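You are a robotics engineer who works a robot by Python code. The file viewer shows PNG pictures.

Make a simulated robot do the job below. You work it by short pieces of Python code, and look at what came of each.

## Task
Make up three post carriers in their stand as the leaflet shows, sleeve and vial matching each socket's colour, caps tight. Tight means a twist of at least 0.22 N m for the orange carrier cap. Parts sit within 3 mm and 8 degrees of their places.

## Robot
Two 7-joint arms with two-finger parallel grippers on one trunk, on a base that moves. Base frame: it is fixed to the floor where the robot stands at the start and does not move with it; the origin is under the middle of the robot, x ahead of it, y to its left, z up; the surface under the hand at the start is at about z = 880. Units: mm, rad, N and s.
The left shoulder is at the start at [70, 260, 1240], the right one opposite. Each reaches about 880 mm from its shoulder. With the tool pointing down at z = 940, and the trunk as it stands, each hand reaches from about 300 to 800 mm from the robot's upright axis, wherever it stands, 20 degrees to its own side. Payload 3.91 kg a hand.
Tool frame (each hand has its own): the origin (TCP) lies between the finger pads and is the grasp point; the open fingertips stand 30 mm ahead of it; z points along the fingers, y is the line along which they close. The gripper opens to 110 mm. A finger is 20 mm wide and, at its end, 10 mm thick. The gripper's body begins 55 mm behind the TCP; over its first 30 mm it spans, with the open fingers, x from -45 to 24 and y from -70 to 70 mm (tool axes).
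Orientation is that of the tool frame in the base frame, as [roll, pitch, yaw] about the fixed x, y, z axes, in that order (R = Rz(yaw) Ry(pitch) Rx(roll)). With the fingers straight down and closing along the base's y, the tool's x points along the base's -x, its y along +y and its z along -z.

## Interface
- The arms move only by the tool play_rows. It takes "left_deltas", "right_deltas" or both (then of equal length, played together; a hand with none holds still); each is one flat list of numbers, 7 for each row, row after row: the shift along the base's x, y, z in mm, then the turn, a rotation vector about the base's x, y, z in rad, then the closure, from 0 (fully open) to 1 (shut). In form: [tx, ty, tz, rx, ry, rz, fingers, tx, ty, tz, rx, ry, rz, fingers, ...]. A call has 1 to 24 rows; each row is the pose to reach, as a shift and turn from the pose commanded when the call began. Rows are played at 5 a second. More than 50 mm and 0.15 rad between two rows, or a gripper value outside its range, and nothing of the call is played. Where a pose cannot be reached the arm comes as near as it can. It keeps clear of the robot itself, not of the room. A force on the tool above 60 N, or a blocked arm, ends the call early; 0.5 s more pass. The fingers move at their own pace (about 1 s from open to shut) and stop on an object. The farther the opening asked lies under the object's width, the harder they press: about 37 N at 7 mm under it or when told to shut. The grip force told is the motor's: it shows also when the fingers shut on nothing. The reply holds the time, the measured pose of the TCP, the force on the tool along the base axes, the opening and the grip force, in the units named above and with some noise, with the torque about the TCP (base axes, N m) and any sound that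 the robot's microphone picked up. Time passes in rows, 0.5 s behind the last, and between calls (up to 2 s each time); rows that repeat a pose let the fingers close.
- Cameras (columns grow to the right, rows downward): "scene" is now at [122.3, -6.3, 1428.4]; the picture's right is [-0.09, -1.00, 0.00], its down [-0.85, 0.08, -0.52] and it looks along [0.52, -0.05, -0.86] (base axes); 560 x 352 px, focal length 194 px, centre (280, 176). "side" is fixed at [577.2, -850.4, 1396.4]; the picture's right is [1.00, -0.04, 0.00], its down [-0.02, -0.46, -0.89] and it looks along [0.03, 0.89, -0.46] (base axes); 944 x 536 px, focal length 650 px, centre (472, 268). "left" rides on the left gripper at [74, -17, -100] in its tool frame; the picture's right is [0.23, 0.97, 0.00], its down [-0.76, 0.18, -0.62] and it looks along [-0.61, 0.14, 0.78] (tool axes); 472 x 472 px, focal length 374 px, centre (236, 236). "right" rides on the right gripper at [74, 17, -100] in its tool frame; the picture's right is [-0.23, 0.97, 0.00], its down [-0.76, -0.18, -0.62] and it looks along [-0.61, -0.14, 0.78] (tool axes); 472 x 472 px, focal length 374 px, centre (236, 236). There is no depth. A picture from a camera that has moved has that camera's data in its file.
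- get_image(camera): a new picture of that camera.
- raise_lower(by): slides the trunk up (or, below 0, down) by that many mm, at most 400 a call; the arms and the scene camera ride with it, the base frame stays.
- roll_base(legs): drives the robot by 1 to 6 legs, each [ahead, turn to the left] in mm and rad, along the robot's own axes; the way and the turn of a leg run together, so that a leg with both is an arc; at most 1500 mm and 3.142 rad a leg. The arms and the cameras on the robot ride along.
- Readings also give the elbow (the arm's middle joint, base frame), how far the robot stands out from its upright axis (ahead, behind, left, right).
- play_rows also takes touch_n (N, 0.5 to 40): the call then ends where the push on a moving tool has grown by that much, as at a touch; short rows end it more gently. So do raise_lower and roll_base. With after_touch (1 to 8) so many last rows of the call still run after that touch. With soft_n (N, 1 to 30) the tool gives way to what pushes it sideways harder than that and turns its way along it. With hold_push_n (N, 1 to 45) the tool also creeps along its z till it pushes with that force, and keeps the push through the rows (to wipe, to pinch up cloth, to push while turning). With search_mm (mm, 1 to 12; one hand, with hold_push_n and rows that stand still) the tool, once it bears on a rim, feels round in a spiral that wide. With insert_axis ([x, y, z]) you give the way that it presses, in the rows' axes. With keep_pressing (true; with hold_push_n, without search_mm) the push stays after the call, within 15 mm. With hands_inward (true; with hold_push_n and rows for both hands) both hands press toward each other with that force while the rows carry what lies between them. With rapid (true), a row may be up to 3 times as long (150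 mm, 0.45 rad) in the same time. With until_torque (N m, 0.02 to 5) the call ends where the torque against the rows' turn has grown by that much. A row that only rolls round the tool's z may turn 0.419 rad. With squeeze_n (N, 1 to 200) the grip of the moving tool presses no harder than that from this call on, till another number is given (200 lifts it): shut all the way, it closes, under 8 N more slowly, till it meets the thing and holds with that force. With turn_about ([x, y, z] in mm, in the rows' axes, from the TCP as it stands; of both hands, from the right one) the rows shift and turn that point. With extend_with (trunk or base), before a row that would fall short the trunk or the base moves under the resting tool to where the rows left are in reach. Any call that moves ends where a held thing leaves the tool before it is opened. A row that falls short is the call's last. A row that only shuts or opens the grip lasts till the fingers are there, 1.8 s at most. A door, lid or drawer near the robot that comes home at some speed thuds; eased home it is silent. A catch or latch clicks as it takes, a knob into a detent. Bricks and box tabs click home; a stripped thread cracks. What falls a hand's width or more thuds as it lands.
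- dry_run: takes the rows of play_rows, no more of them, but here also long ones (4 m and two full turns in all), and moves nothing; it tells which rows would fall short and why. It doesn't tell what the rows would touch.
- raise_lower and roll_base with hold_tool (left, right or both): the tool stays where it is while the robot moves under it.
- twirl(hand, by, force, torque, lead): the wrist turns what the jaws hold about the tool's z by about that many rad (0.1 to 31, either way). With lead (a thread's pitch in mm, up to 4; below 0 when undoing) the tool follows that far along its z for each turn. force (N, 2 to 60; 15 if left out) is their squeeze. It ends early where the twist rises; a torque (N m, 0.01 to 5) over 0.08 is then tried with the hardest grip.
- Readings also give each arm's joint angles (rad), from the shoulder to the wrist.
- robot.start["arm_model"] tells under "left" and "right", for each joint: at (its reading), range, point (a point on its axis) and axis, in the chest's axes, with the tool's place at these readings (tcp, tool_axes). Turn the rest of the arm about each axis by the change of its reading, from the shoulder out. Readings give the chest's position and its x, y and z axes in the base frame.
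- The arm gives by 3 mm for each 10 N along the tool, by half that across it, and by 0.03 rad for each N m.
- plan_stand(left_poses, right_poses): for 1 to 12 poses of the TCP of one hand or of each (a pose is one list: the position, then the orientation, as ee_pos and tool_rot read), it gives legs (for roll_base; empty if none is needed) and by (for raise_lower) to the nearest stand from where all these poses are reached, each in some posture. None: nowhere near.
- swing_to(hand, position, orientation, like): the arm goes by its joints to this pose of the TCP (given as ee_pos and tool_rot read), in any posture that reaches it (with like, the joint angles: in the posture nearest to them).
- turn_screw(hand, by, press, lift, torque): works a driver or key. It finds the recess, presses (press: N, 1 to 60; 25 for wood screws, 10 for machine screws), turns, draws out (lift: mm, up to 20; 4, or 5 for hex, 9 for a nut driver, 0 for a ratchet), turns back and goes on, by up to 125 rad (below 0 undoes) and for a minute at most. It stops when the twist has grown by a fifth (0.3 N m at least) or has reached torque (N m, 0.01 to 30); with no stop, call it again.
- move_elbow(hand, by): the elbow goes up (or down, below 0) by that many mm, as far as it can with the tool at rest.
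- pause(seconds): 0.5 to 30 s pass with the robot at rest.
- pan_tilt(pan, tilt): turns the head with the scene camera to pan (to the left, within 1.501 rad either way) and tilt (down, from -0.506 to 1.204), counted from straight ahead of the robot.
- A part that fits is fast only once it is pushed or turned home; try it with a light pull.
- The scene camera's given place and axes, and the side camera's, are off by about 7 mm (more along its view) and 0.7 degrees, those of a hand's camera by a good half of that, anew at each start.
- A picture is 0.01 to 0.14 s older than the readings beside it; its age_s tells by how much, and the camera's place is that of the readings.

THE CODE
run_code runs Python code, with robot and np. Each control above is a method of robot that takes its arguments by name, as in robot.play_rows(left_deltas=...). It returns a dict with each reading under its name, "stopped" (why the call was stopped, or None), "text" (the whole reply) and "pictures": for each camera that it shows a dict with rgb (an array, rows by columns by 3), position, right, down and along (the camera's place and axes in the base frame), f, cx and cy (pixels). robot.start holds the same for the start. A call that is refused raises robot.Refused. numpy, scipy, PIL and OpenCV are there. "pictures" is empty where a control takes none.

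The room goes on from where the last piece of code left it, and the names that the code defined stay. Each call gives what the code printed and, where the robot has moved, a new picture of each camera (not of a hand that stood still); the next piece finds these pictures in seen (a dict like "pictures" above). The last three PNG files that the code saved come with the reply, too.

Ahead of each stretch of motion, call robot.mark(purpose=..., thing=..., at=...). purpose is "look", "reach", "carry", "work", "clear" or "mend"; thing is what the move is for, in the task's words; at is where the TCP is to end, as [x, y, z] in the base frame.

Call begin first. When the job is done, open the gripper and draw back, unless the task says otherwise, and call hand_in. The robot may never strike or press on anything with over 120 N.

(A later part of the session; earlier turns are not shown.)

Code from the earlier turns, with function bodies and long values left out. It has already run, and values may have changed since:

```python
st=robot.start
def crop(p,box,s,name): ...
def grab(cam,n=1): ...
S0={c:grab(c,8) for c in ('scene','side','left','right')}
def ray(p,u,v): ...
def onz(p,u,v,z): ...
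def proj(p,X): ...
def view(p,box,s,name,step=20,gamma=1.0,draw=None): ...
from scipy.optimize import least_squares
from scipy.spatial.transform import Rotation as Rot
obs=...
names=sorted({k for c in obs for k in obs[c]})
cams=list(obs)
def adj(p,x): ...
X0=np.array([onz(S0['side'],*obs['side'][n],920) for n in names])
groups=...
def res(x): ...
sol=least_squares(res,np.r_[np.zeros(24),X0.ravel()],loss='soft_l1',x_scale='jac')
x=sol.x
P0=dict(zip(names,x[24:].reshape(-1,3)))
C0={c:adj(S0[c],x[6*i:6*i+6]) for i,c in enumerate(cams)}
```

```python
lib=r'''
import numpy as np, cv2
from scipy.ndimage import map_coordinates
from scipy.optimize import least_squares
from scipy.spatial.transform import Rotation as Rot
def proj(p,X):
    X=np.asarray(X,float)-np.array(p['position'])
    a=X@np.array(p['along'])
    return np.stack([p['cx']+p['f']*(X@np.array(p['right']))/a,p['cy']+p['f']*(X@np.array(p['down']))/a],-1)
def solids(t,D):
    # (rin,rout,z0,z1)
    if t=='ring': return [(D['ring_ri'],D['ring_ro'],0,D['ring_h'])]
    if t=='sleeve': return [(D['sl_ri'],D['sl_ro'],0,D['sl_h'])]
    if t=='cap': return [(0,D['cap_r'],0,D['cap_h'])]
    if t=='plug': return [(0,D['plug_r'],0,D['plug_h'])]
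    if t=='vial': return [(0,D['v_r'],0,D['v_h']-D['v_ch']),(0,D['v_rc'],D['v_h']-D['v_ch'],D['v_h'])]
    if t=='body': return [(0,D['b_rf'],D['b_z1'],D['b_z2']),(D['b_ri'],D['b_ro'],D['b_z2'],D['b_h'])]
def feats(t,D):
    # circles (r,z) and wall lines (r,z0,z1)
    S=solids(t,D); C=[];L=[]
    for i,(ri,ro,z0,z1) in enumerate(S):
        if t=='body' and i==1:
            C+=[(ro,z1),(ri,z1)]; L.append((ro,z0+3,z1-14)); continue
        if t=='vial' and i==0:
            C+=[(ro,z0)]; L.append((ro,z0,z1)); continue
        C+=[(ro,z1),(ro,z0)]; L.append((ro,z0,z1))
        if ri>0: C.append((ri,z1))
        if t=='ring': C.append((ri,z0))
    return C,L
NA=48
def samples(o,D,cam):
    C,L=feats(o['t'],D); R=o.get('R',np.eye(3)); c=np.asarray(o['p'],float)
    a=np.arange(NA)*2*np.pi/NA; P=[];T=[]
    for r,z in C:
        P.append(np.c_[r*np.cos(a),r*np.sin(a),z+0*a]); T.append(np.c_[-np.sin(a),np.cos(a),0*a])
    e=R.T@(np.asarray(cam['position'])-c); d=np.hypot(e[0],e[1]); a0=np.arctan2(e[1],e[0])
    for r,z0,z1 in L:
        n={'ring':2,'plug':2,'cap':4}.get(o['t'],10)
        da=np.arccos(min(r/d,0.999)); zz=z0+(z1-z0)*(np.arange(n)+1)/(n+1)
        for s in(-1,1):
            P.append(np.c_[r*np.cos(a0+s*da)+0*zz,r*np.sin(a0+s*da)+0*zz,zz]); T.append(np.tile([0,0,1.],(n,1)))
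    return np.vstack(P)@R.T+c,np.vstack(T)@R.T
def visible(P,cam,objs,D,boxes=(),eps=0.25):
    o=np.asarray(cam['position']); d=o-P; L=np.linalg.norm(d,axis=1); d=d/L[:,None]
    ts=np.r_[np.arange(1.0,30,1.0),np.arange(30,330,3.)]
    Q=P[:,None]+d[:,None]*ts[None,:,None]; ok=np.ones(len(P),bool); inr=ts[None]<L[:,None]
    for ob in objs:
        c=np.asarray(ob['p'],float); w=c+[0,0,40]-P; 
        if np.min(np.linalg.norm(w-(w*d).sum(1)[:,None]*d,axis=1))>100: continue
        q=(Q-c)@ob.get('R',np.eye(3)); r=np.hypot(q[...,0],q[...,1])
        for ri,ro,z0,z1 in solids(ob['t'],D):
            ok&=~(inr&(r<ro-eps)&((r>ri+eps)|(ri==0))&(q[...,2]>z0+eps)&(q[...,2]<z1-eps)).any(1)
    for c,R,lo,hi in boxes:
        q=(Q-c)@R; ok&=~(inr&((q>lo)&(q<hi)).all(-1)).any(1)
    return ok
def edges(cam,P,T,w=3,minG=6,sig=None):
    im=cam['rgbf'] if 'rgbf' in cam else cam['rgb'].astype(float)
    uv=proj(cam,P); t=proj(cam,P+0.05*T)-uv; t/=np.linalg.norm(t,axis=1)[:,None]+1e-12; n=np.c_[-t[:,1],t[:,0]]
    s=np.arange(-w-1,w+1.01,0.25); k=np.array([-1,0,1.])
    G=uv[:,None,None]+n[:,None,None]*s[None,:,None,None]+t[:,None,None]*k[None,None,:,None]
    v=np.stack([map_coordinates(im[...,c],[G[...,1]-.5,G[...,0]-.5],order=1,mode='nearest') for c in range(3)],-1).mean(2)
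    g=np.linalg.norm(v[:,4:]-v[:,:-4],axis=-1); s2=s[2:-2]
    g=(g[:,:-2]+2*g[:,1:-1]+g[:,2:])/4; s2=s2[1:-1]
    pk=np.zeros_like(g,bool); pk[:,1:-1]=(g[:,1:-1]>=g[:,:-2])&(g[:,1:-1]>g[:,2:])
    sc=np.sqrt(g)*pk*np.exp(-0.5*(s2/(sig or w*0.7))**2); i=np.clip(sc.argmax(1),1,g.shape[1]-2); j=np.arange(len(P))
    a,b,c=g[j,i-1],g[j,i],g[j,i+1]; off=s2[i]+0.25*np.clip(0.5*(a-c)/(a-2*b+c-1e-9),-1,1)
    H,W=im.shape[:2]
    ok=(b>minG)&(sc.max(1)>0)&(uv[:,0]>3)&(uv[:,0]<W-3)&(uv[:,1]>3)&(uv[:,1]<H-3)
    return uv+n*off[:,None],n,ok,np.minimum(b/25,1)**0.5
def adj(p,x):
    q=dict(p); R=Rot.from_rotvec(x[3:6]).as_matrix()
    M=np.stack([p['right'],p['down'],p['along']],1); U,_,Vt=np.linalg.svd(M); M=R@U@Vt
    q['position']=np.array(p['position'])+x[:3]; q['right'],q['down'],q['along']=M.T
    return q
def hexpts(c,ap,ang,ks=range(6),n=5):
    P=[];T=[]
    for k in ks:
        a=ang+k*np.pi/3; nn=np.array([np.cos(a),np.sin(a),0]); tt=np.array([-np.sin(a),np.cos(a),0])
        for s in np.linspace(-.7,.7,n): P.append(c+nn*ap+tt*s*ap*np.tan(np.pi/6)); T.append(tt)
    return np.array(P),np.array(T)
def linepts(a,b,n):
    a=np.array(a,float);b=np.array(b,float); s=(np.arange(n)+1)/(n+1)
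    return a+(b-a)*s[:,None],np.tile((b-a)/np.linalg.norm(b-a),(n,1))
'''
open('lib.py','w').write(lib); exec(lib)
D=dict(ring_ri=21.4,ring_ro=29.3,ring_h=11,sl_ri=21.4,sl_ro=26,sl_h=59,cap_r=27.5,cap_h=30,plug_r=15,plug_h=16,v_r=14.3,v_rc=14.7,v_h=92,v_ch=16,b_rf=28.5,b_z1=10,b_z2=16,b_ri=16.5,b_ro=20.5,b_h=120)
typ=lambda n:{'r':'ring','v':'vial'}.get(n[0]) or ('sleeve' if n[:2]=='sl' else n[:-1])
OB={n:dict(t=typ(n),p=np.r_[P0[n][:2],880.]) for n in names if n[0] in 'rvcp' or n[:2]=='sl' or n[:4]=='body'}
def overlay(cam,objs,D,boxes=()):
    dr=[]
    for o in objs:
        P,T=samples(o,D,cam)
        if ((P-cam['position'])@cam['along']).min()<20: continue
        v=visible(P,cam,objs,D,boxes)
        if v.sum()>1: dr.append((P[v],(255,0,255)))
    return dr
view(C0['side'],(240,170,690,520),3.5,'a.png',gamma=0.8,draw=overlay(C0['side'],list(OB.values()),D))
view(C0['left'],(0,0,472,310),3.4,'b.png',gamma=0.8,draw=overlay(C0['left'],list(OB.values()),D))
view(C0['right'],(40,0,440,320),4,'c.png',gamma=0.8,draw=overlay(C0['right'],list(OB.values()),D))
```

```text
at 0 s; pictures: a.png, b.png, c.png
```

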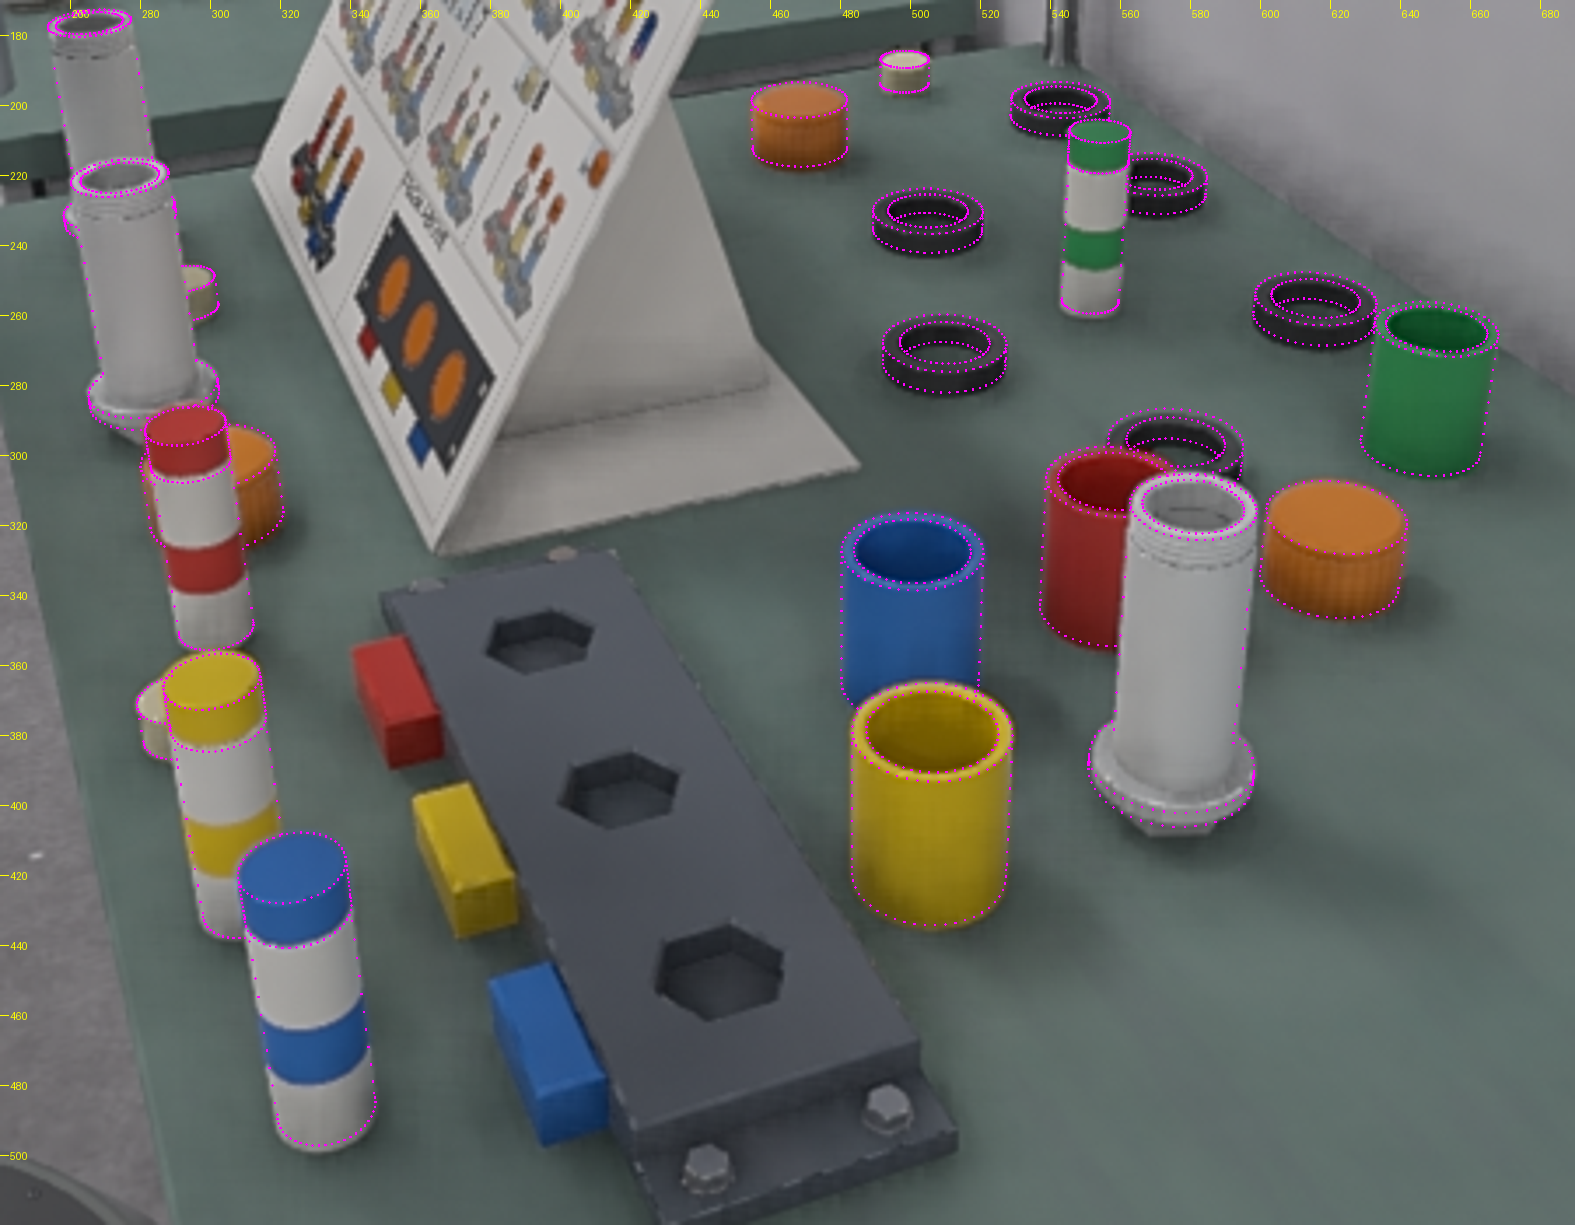

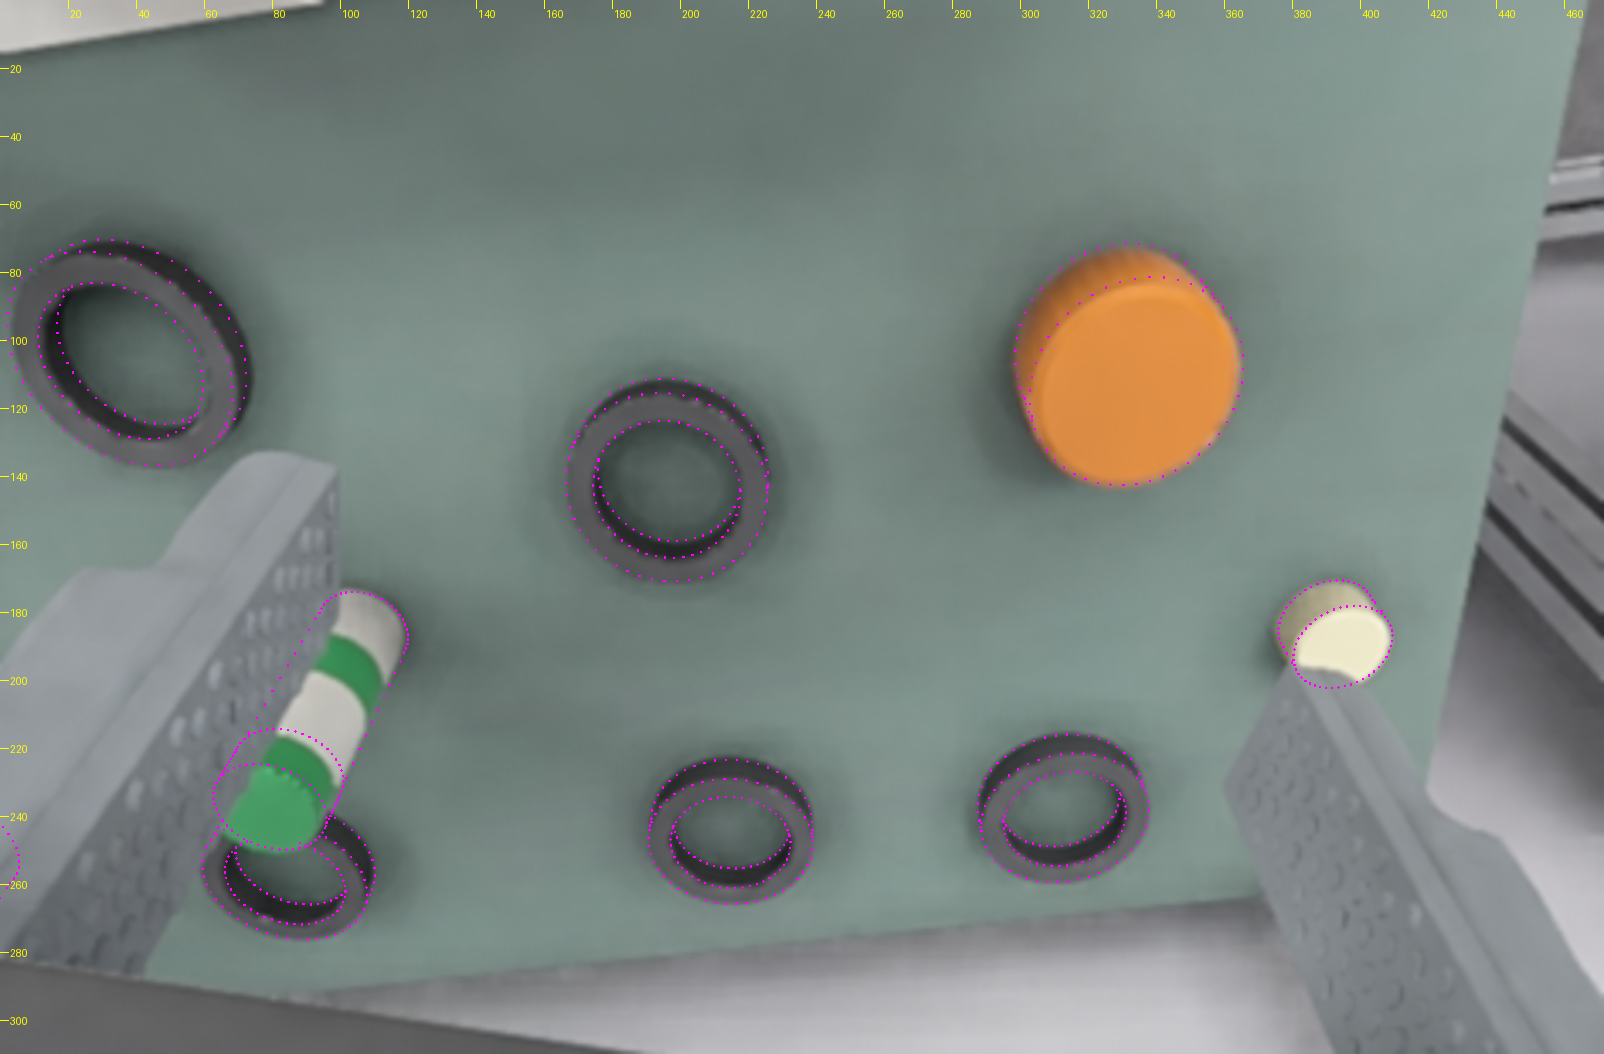

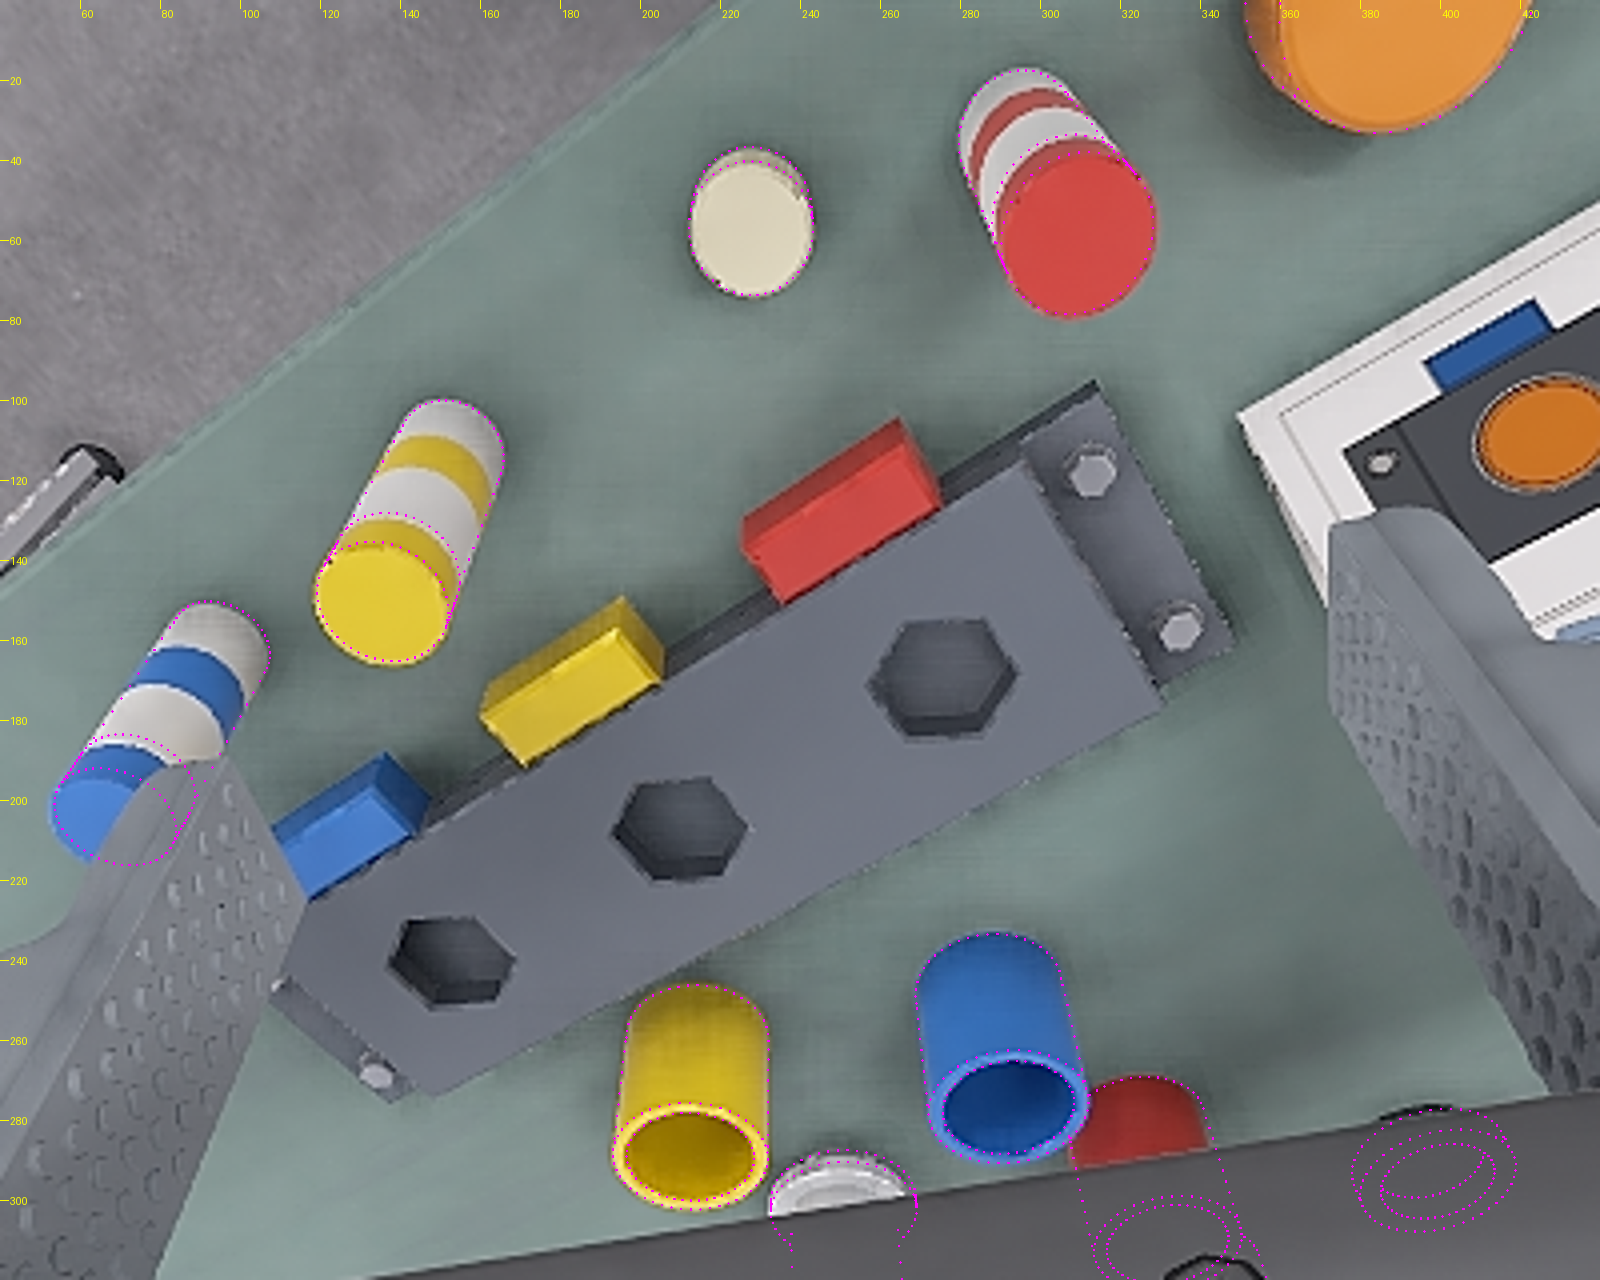

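```python
def ypr(r): return Rot.from_euler('xyz',r).as_matrix()
def gboxes(p,R,w):
    h=w/2
    return [(p,R,np.array([-11.5,h-1,-60]),np.array([11.5,h+16,31])),(p,R,np.array([-11.5,-h-16,-60]),np.array([11.5,-h+1,31])),
            (p,R,np.array([-12,h-1,-60]),np.array([12,h+24,5])),(p,R,np.array([-12,-h-24,-60]),np.array([12,-h+1,5])),
            (p,R,np.array([-46,-75,-95]),np.array([26,75,-53]))]
lb=P0['lBR'].copy(); e1=P0['lBL']-P0['lBR']; e1/=np.linalg.norm(e1); e2=P0['lTR']-P0['lBR']; e2-=e1*(e1@e2); Lh=np.linalg.norm(e2); e2/=Lh
LEAF=(lb,np.stack([e1,e2,np.cross(e1,e2)],1),np.array([-4,-2,-4]),np.array([422,Lh+4,4]))
BX=gboxes(np.array(st['left_ee_pos']),ypr(st['left_tool_rot']),110)+gboxes(np.array(st['right_ee_pos']),ypr(st['right_tool_rot']),110)+[LEAF]
D.update(v_ch=13,zt=880,st_h=20,s_ap=17.5,st_x=529.4,st_y=-234.6,st_a=np.radians(21),st_d=95,s_a=np.radians(0))
def sock(D,k): return np.array([D['st_x']-k*D['st_d']*np.sin(D['st_a']),D['st_y']+k*D['st_d']*np.cos(D['st_a']),D['zt']+D['st_h']])
def sockpts(D):
    r=[hexpts(sock(D,k),D['s_ap'],D['st_a']+D['s_a']) for k in(1,0,-1)]
    return np.vstack([a for a,b in r]),np.vstack([b for a,b in r])
view(C0['side'],(360,320,490,480),8,'a.png',gamma=0.6,draw=[(sockpts(D)[0],(255,0,255))])
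for h in('left','right'):
    R=ypr(st[h+'_tool_rot']); p=np.array(st[h+'_ee_pos']); c=S0[h]
    print(h,R.T@(c['position']-p),R.T@c['right'],R.T@c['down'],R.T@c['along'])
    print(proj(c,p+np.array([[10,-55,30],[-10,-55,30],[10,55,30],[-10,55,30]])@R.T))
view(S0['right'],(0,110,472,350),3.4,'b.png',gamma=0.8)
view(S0['side'],(545,370,605,415),20,'c.png',gamma=0.9,step=5)
```

```text
left [  73.31  -14.9  -101.38] [0.23 0.97 0.  ] [-0.76  0.18 -0.62] [-0.61  0.14  0.78]
[[ 89.79 123.93]
 [ 90.33 171.75]
 [370.4  184.03]
 [350.02 222.92]]
right [  74.69   15.71 -101.6 ] [-0.23  0.97  0.  ] [-0.76 -0.18 -0.62] [-0.6  -0.14  0.78]
[[103.11 187.45]
 [123.29 225.79]
 [381.38 127.98]
 [381.05 175.19]]
at 0 s; pictures: a.png, b.png, c.png
```

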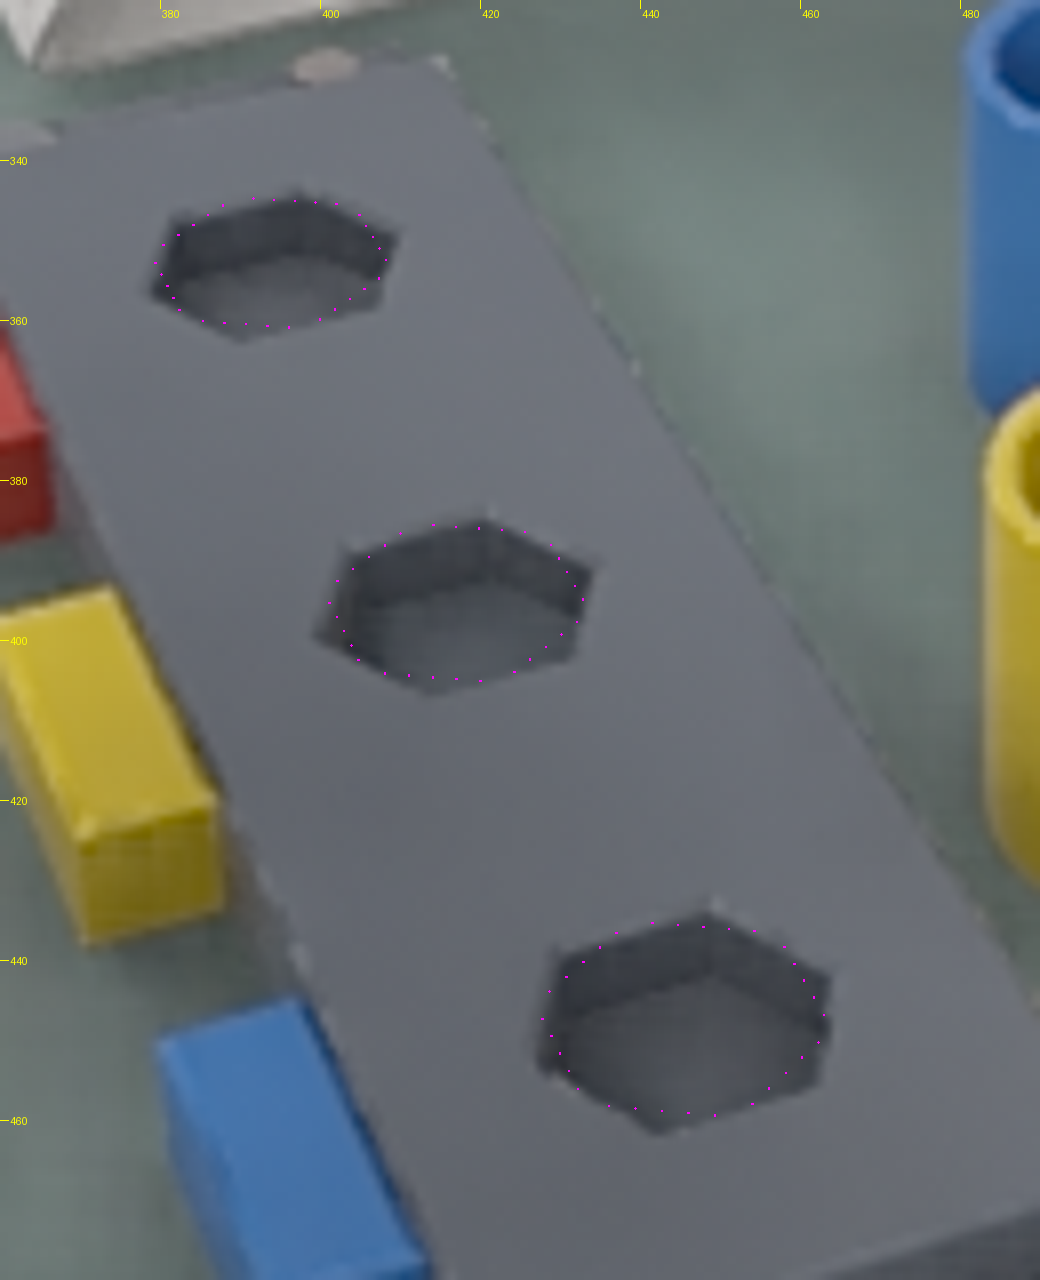

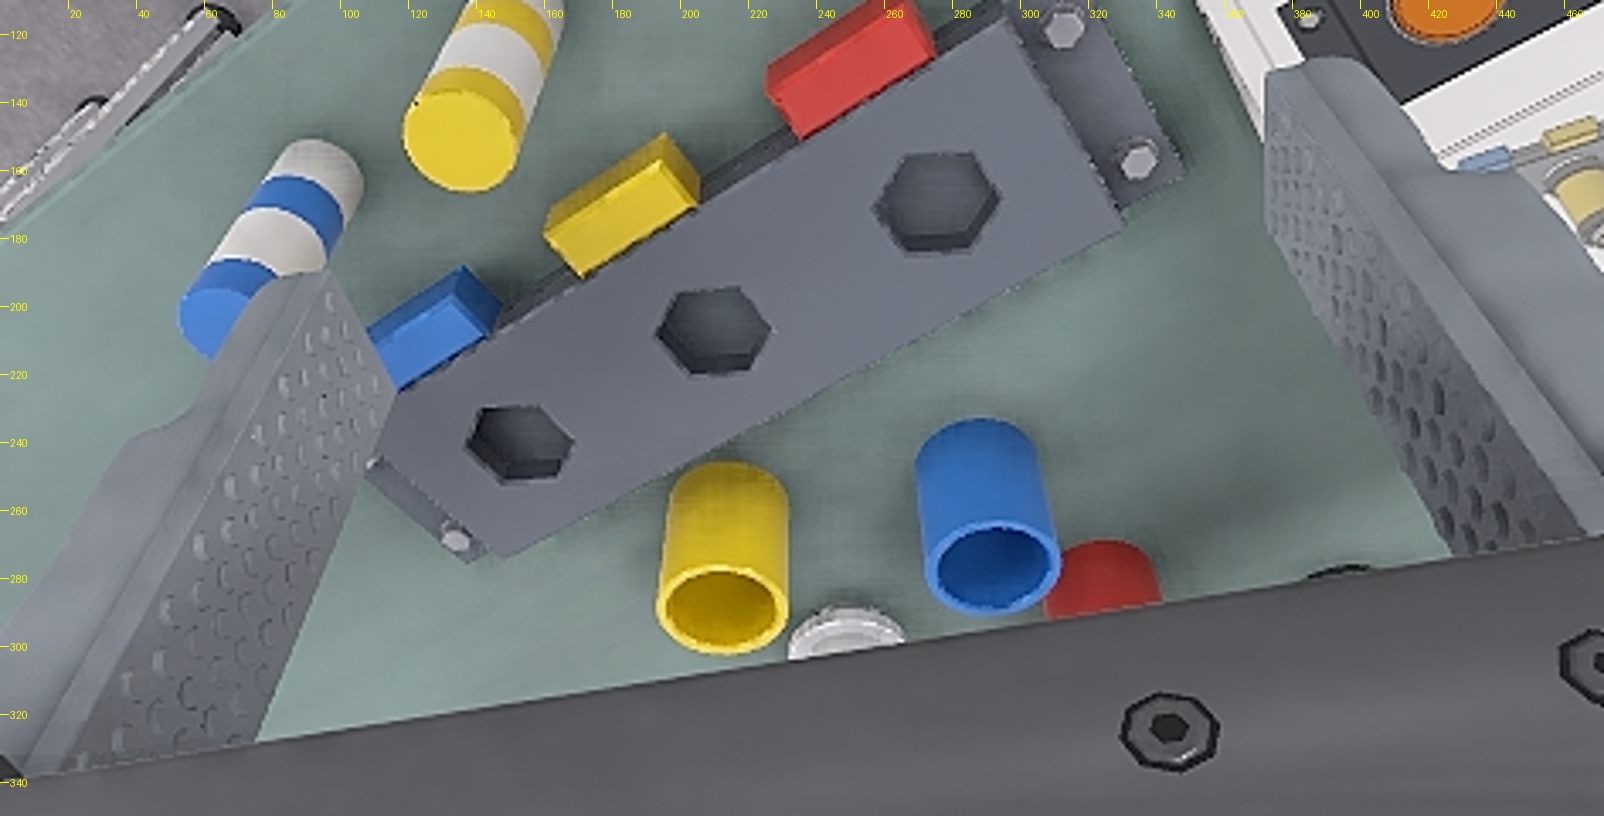

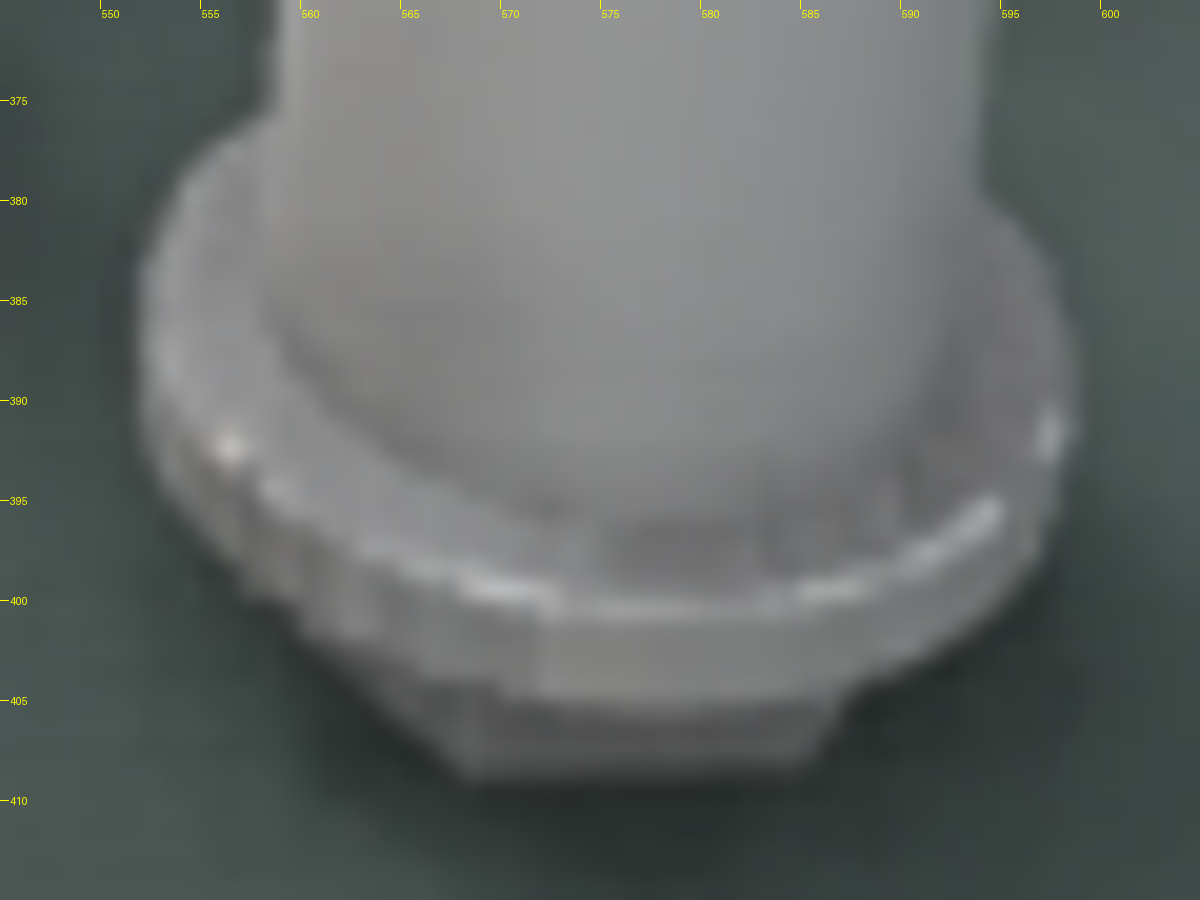

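```python
D.update(s_a=np.radians(30),s_ap=18,b_z1=12,b_z2=18)
CX={c:x[6*i:6*i+6].copy() for i,c in enumerate(cams)}
dk=[k for k in D if k not in('s_a',)]
on=list(OB)
def pack(): return np.r_[np.concatenate([CX[c] for c in cams]),[D[k] for k in dk],np.concatenate([OB[n]['p'][:2] for n in on])]
def unpack(v):
    cx={c:v[6*i:6*i+6] for i,c in enumerate(cams)}; d=dict(D); d.update(zip(dk,v[24:24+len(dk)]))
    xy=v[24+len(dk):].reshape(-1,2); ob={n:dict(t=OB[n]['t'],p=np.r_[xy[i],d['zt']]) for i,n in enumerate(on)}
    return cx,d,ob
for it,w in enumerate((2.5,1.75,1.5)):
    v0=pack(); cx,d,ob=unpack(v0); M=[]
    for c in cams:
        cam=adj(S0[c],cx[c])
        for n in on+['sock']:
            P,T=sockpts(d) if n=='sock' else samples(ob[n],d,cam)
            if ((P-cam['position'])@cam['along']).min()<20: continue
            vis=visible(P,cam,list(ob.values()),d,BX); q,nn,ok,wt=edges(cam,P,T,w); ok&=vis
            if c=='scene': ok&=q[:,1]<250
            if c=='scene': wt=wt*0.5
            if ok.sum()>5: M.append((c,n,ok,q[ok],nn[ok],wt[ok]))
    def res(v):
        cx,d,ob=unpack(v); C={c:adj(S0[c],cx[c]) for c in cams}; r=[]
        for c,n,ok,q,nn,wt in M:
            P=(sockpts(d) if n=='sock' else samples(ob[n],d,C[c]))[0][ok]
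            r.append(((proj(C[c],P)-q)*nn).sum(1)*wt/0.6)
        for c in cams:
            s=1 if c in('side','scene') else 0.55
            r+=[cx[c][:3]/(5*s),cx[c][3:]/(0.008*s)]
        r.append([(d['zt']-880)/2]); r.append((v-v0)[24:]/20)
        return np.concatenate(r)
    sol=least_squares(res,v0,loss='soft_l1',f_scale=0.7,x_scale='jac',max_nfev=12)
    CX,D,OB=unpack(sol.x); print(np.sqrt(np.mean(sol.fun**2)))
for c in cams: print(c,CX[c][:3],np.degrees(CX[c][3:]))
print({k:round(float(v),2) for k,v in D.items()},np.degrees(D['st_a']))
for n in on: print(n,OB[n]['p'])
for k in(1,0,-1): print(sock(D,k))
C0={c:adj(S0[c],CX[c]) for c in cams}
view(C0['side'],(360,290,650,480),5.5,'a.png',gamma=0.6,draw=[(sockpts(D)[0],(255,0,255))]+overlay(C0['side'],list(OB.values()),D,BX))
```

```text
0.7900519689592379
0.5691967735713522
0.5392358515834867
side [ 1.41 -1.5  -2.76] [0.06 0.41 0.23]
right [0.23 2.09 1.02] [-0.   -0.53  0.06]
scene [-5.74  9.01  5.46] [-0.58 -0.38  0.87]
left [ 0.31 -5.89 -2.17] [ 0.11  0.28 -0.22]
{'ring_ri': 21.46, 'ring_ro': 29.44, 'ring_h': 11.97, 'sl_ri': 21.4, 'sl_ro': 25.97, 'sl_h': 59.95, 'cap_r': 26.94, 'cap_h': 31.16, 'plug_r': 14.73, 'plug_h': 17.56, 'v_r': 14.63, 'v_rc': 14.86, 'v_h': 93.74, 'v_ch': 14.27, 'b_rf': 27.95, 'b_z1': 13.36, 'b_z2': 19.66, 'b_ri': 15.44, 'b_ro': 20.64, 'b_h': 121.99, 'zt': 880.16, 'st_h': 20.37, 's_ap': 18.63, 'st_x': 529.99, 'st_y': -234.84, 'st_a': 0.37, 'st_d': 94.85, 's_a': 0.52} 20.979315797674506
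bodyA [243.49 264.45 880.16]
bodyB [304.59  65.48 880.16]
bodyC [ 720.8  -224.04  880.16]
capA [349.64 -23.6  880.16]
capB [808.79 -89.73 880.16]
capC [607.69 366.76 880.16]
plugA [ 367.1  -171.92  880.16]
plugB [293.72 177.19 880.16]
plugC [675.29 465.84 880.16]
r1 [668.85 101.79 880.16]
r2 [672.71 252.23 880.16]
r3 [799.61 295.43 880.16]
r4 [763.5  408.23 880.16]
r5 [854.18 139.13 880.16]
r6 [760.73   0.7  880.16]
slB [ 635.17 -150.9   880.16]
slG [874.18  14.16 880.16]
slR [ 716.26 -107.29  880.16]
slY [ 633.39 -258.38  880.16]
vB [ 447.47 -356.95  880.16]
vG [747.51 161.79 880.16]
vR [ 364.97 -104.66  880.16]
vY [ 406.93 -267.08  880.16]
[ 496.03 -146.27  900.53]
[ 529.99 -234.84  900.53]
[ 563.95 -323.4   900.53]
at 0 s; pictures: a.png
```

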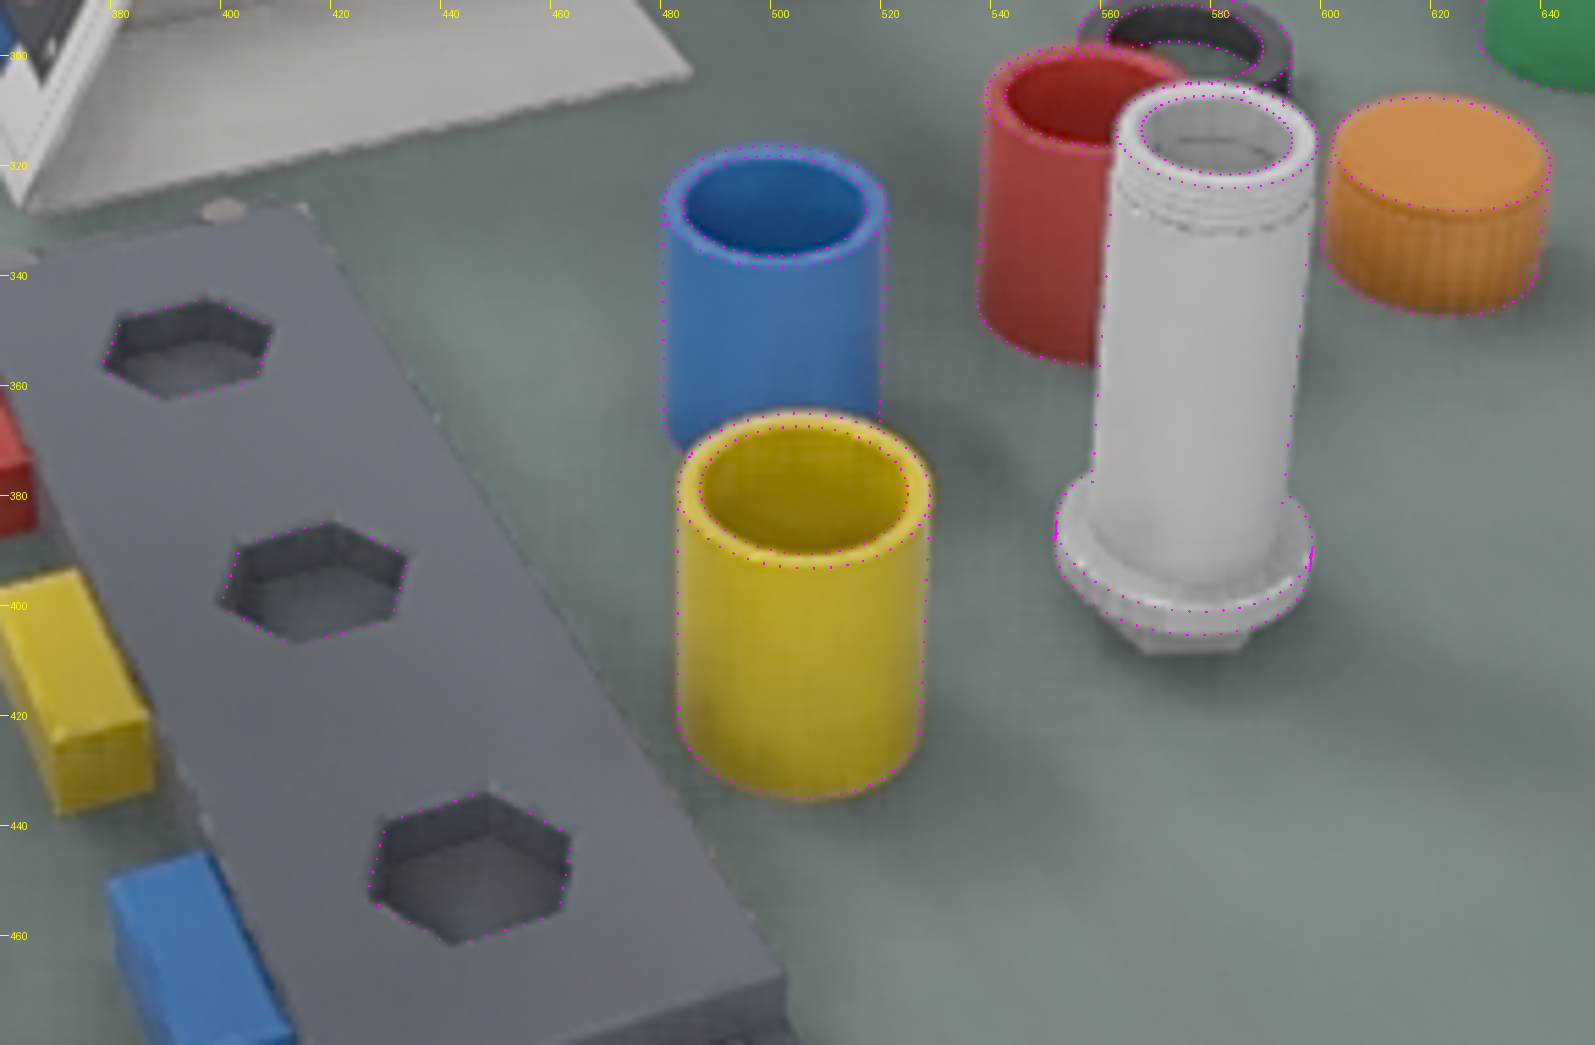

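```python
for uv in((568.3,408.9),(585,408.4)):
    q=onz(C0['side'],*uv,880.2)-OB['bodyC']['p']; print(q,np.hypot(*q[:2]),np.degrees(np.arctan2(q[1],q[0])))
# socket depth
for uv0,uv1 in(((448.5,433.7),(448.7,440.7)),((420.2,384.7),(420.8,391.7))):
    a=onz(C0['side'],*uv0,900.5); o,d=ray(C0['side'],*uv1); t=np.hypot(*(a-o)[:2])/np.hypot(*d[:2]); print('floor',o+d*t)
view(S0['side'],(255,265,310,305),22,'a.png',gamma=0.7,step=5)
def Rdown(yaw):  # yaw 0 = start orientation (camera toward the robot)
    return Rot.from_euler('z',yaw).as_matrix()@np.diag([-1.,1,-1])
def rpy(R): return Rot.from_matrix(R).as_euler('xyz')
def pose6(p,R): return [float(v) for v in list(p)+list(rpy(R))]
def dry(h,p,R):
    d=np.array(p)-np.array(st[h+'_ee_pos']); rv=Rot.from_matrix(R@ypr(st[h+'_tool_rot']).T).as_rotvec()
    return robot.dry_run(**{h+'_deltas':[float(v) for v in list(d)+list(rv)+[0]]})
r=dry('left',[243,264,1000],Rdown(0)); print(r)
r=dry('left',[800,295,911],Rdown(0)); print(r['text'])
r=dry('right',[365,-105,990],Rdown(0)); print(r['text'])
r=dry('right',[809,-90,930],Rdown(0)); print(r['text'])
r=dry('right',[305,65,1000],Rdown(0)); print(r['text'])
r=dry('left',[305,65,1000],Rdown(0)); print(r['text'])
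r=dry('left',[294,177,911],Rdown(0)); print(r['text'])
r=robot.plan_stand(left_poses=[pose6([800,295,911],Rdown(0)),pose6([763,408,911],Rdown(0)),pose6([496,-146,1050],Rdown(0))]); print(r)
```

```text
[-10.19 -17.74   0.04] 20.453643926270658 -119.86887704657958
[ 10.02 -17.65   0.04] 20.294043746751047 -60.42670501336242
floor [ 567.02 -301.87  890.4 ]
floor [ 532.85 -213.72  889.78]
{'stopped': None, 'text': 'left hand would fall short: row 1 (row 1: joint 5, 7 at its end (1 is at the shoulder); short by 210.0 mm and 0.0 rad; the last pose is in reach with the trunk moved by -300.0 mm; with extend_with the robot looks for a place from which the rows are in reach)', 'left hand would fall short': 'row 1 (row 1: joint 5, 7 at its end (1 is at the shoulder); short by 210.0 mm and 0.0 rad; the last pose is in reach with the trunk moved by -300.0 mm; with extend_with the robot looks for a place from which the rows are in reach)', 'pictures': {}}
left hand would fall short: row 1 (row 1: joint 3 at its end (1 is at the shoulder); short by 131.0 mm and 0.0 rad; no clear posture reaches the last pose from here; it does with the base 100.0 mm ahead and 0.0 to the left and the trunk moved by -150.0; with extend_with the robot looks for a place from which the rows are in reach)
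every row is in reach
right hand would fall short: row 1 (row 1: joint 3, 7 at its end (1 is at the shoulder); short by 355.0 mm and 0.0 rad; no clear posture reaches the last pose from here; it does with the base 200.0 mm ahead and 0.0 to the left; with extend_with the robot looks for a place from which the rows are in reach)
every row is in reach
left hand would fall short: row 1 (row 1: joint 5, 7 at its end (1 is at the shoulder); short by 240.0 mm and 0.0 rad; another posture of the arm reaches the last pose; with extend_with the robot looks for a place from which the rows are in reach)
left hand would fall short: row 1 (row 1: joint 5, 7 at its end (1 is at the shoulder); short by 224.0 mm and 0.0 rad; the last pose is in reach with the trunk moved by 50.0 mm; with extend_with the robot looks for a place from which the rows are in reach)
{'stopped': None, 'text': 'legs: [[0.0, -0.321], [237.2, 0.0], [0.0, 0.321]]\nby: 0.0', 'legs': [[0.0, -0.321], [237.2, 0.0], [0.0, 0.321]], 'by': 0.0, 'pictures': {}}
at 0 s; pictures: scene, side, a.png
```

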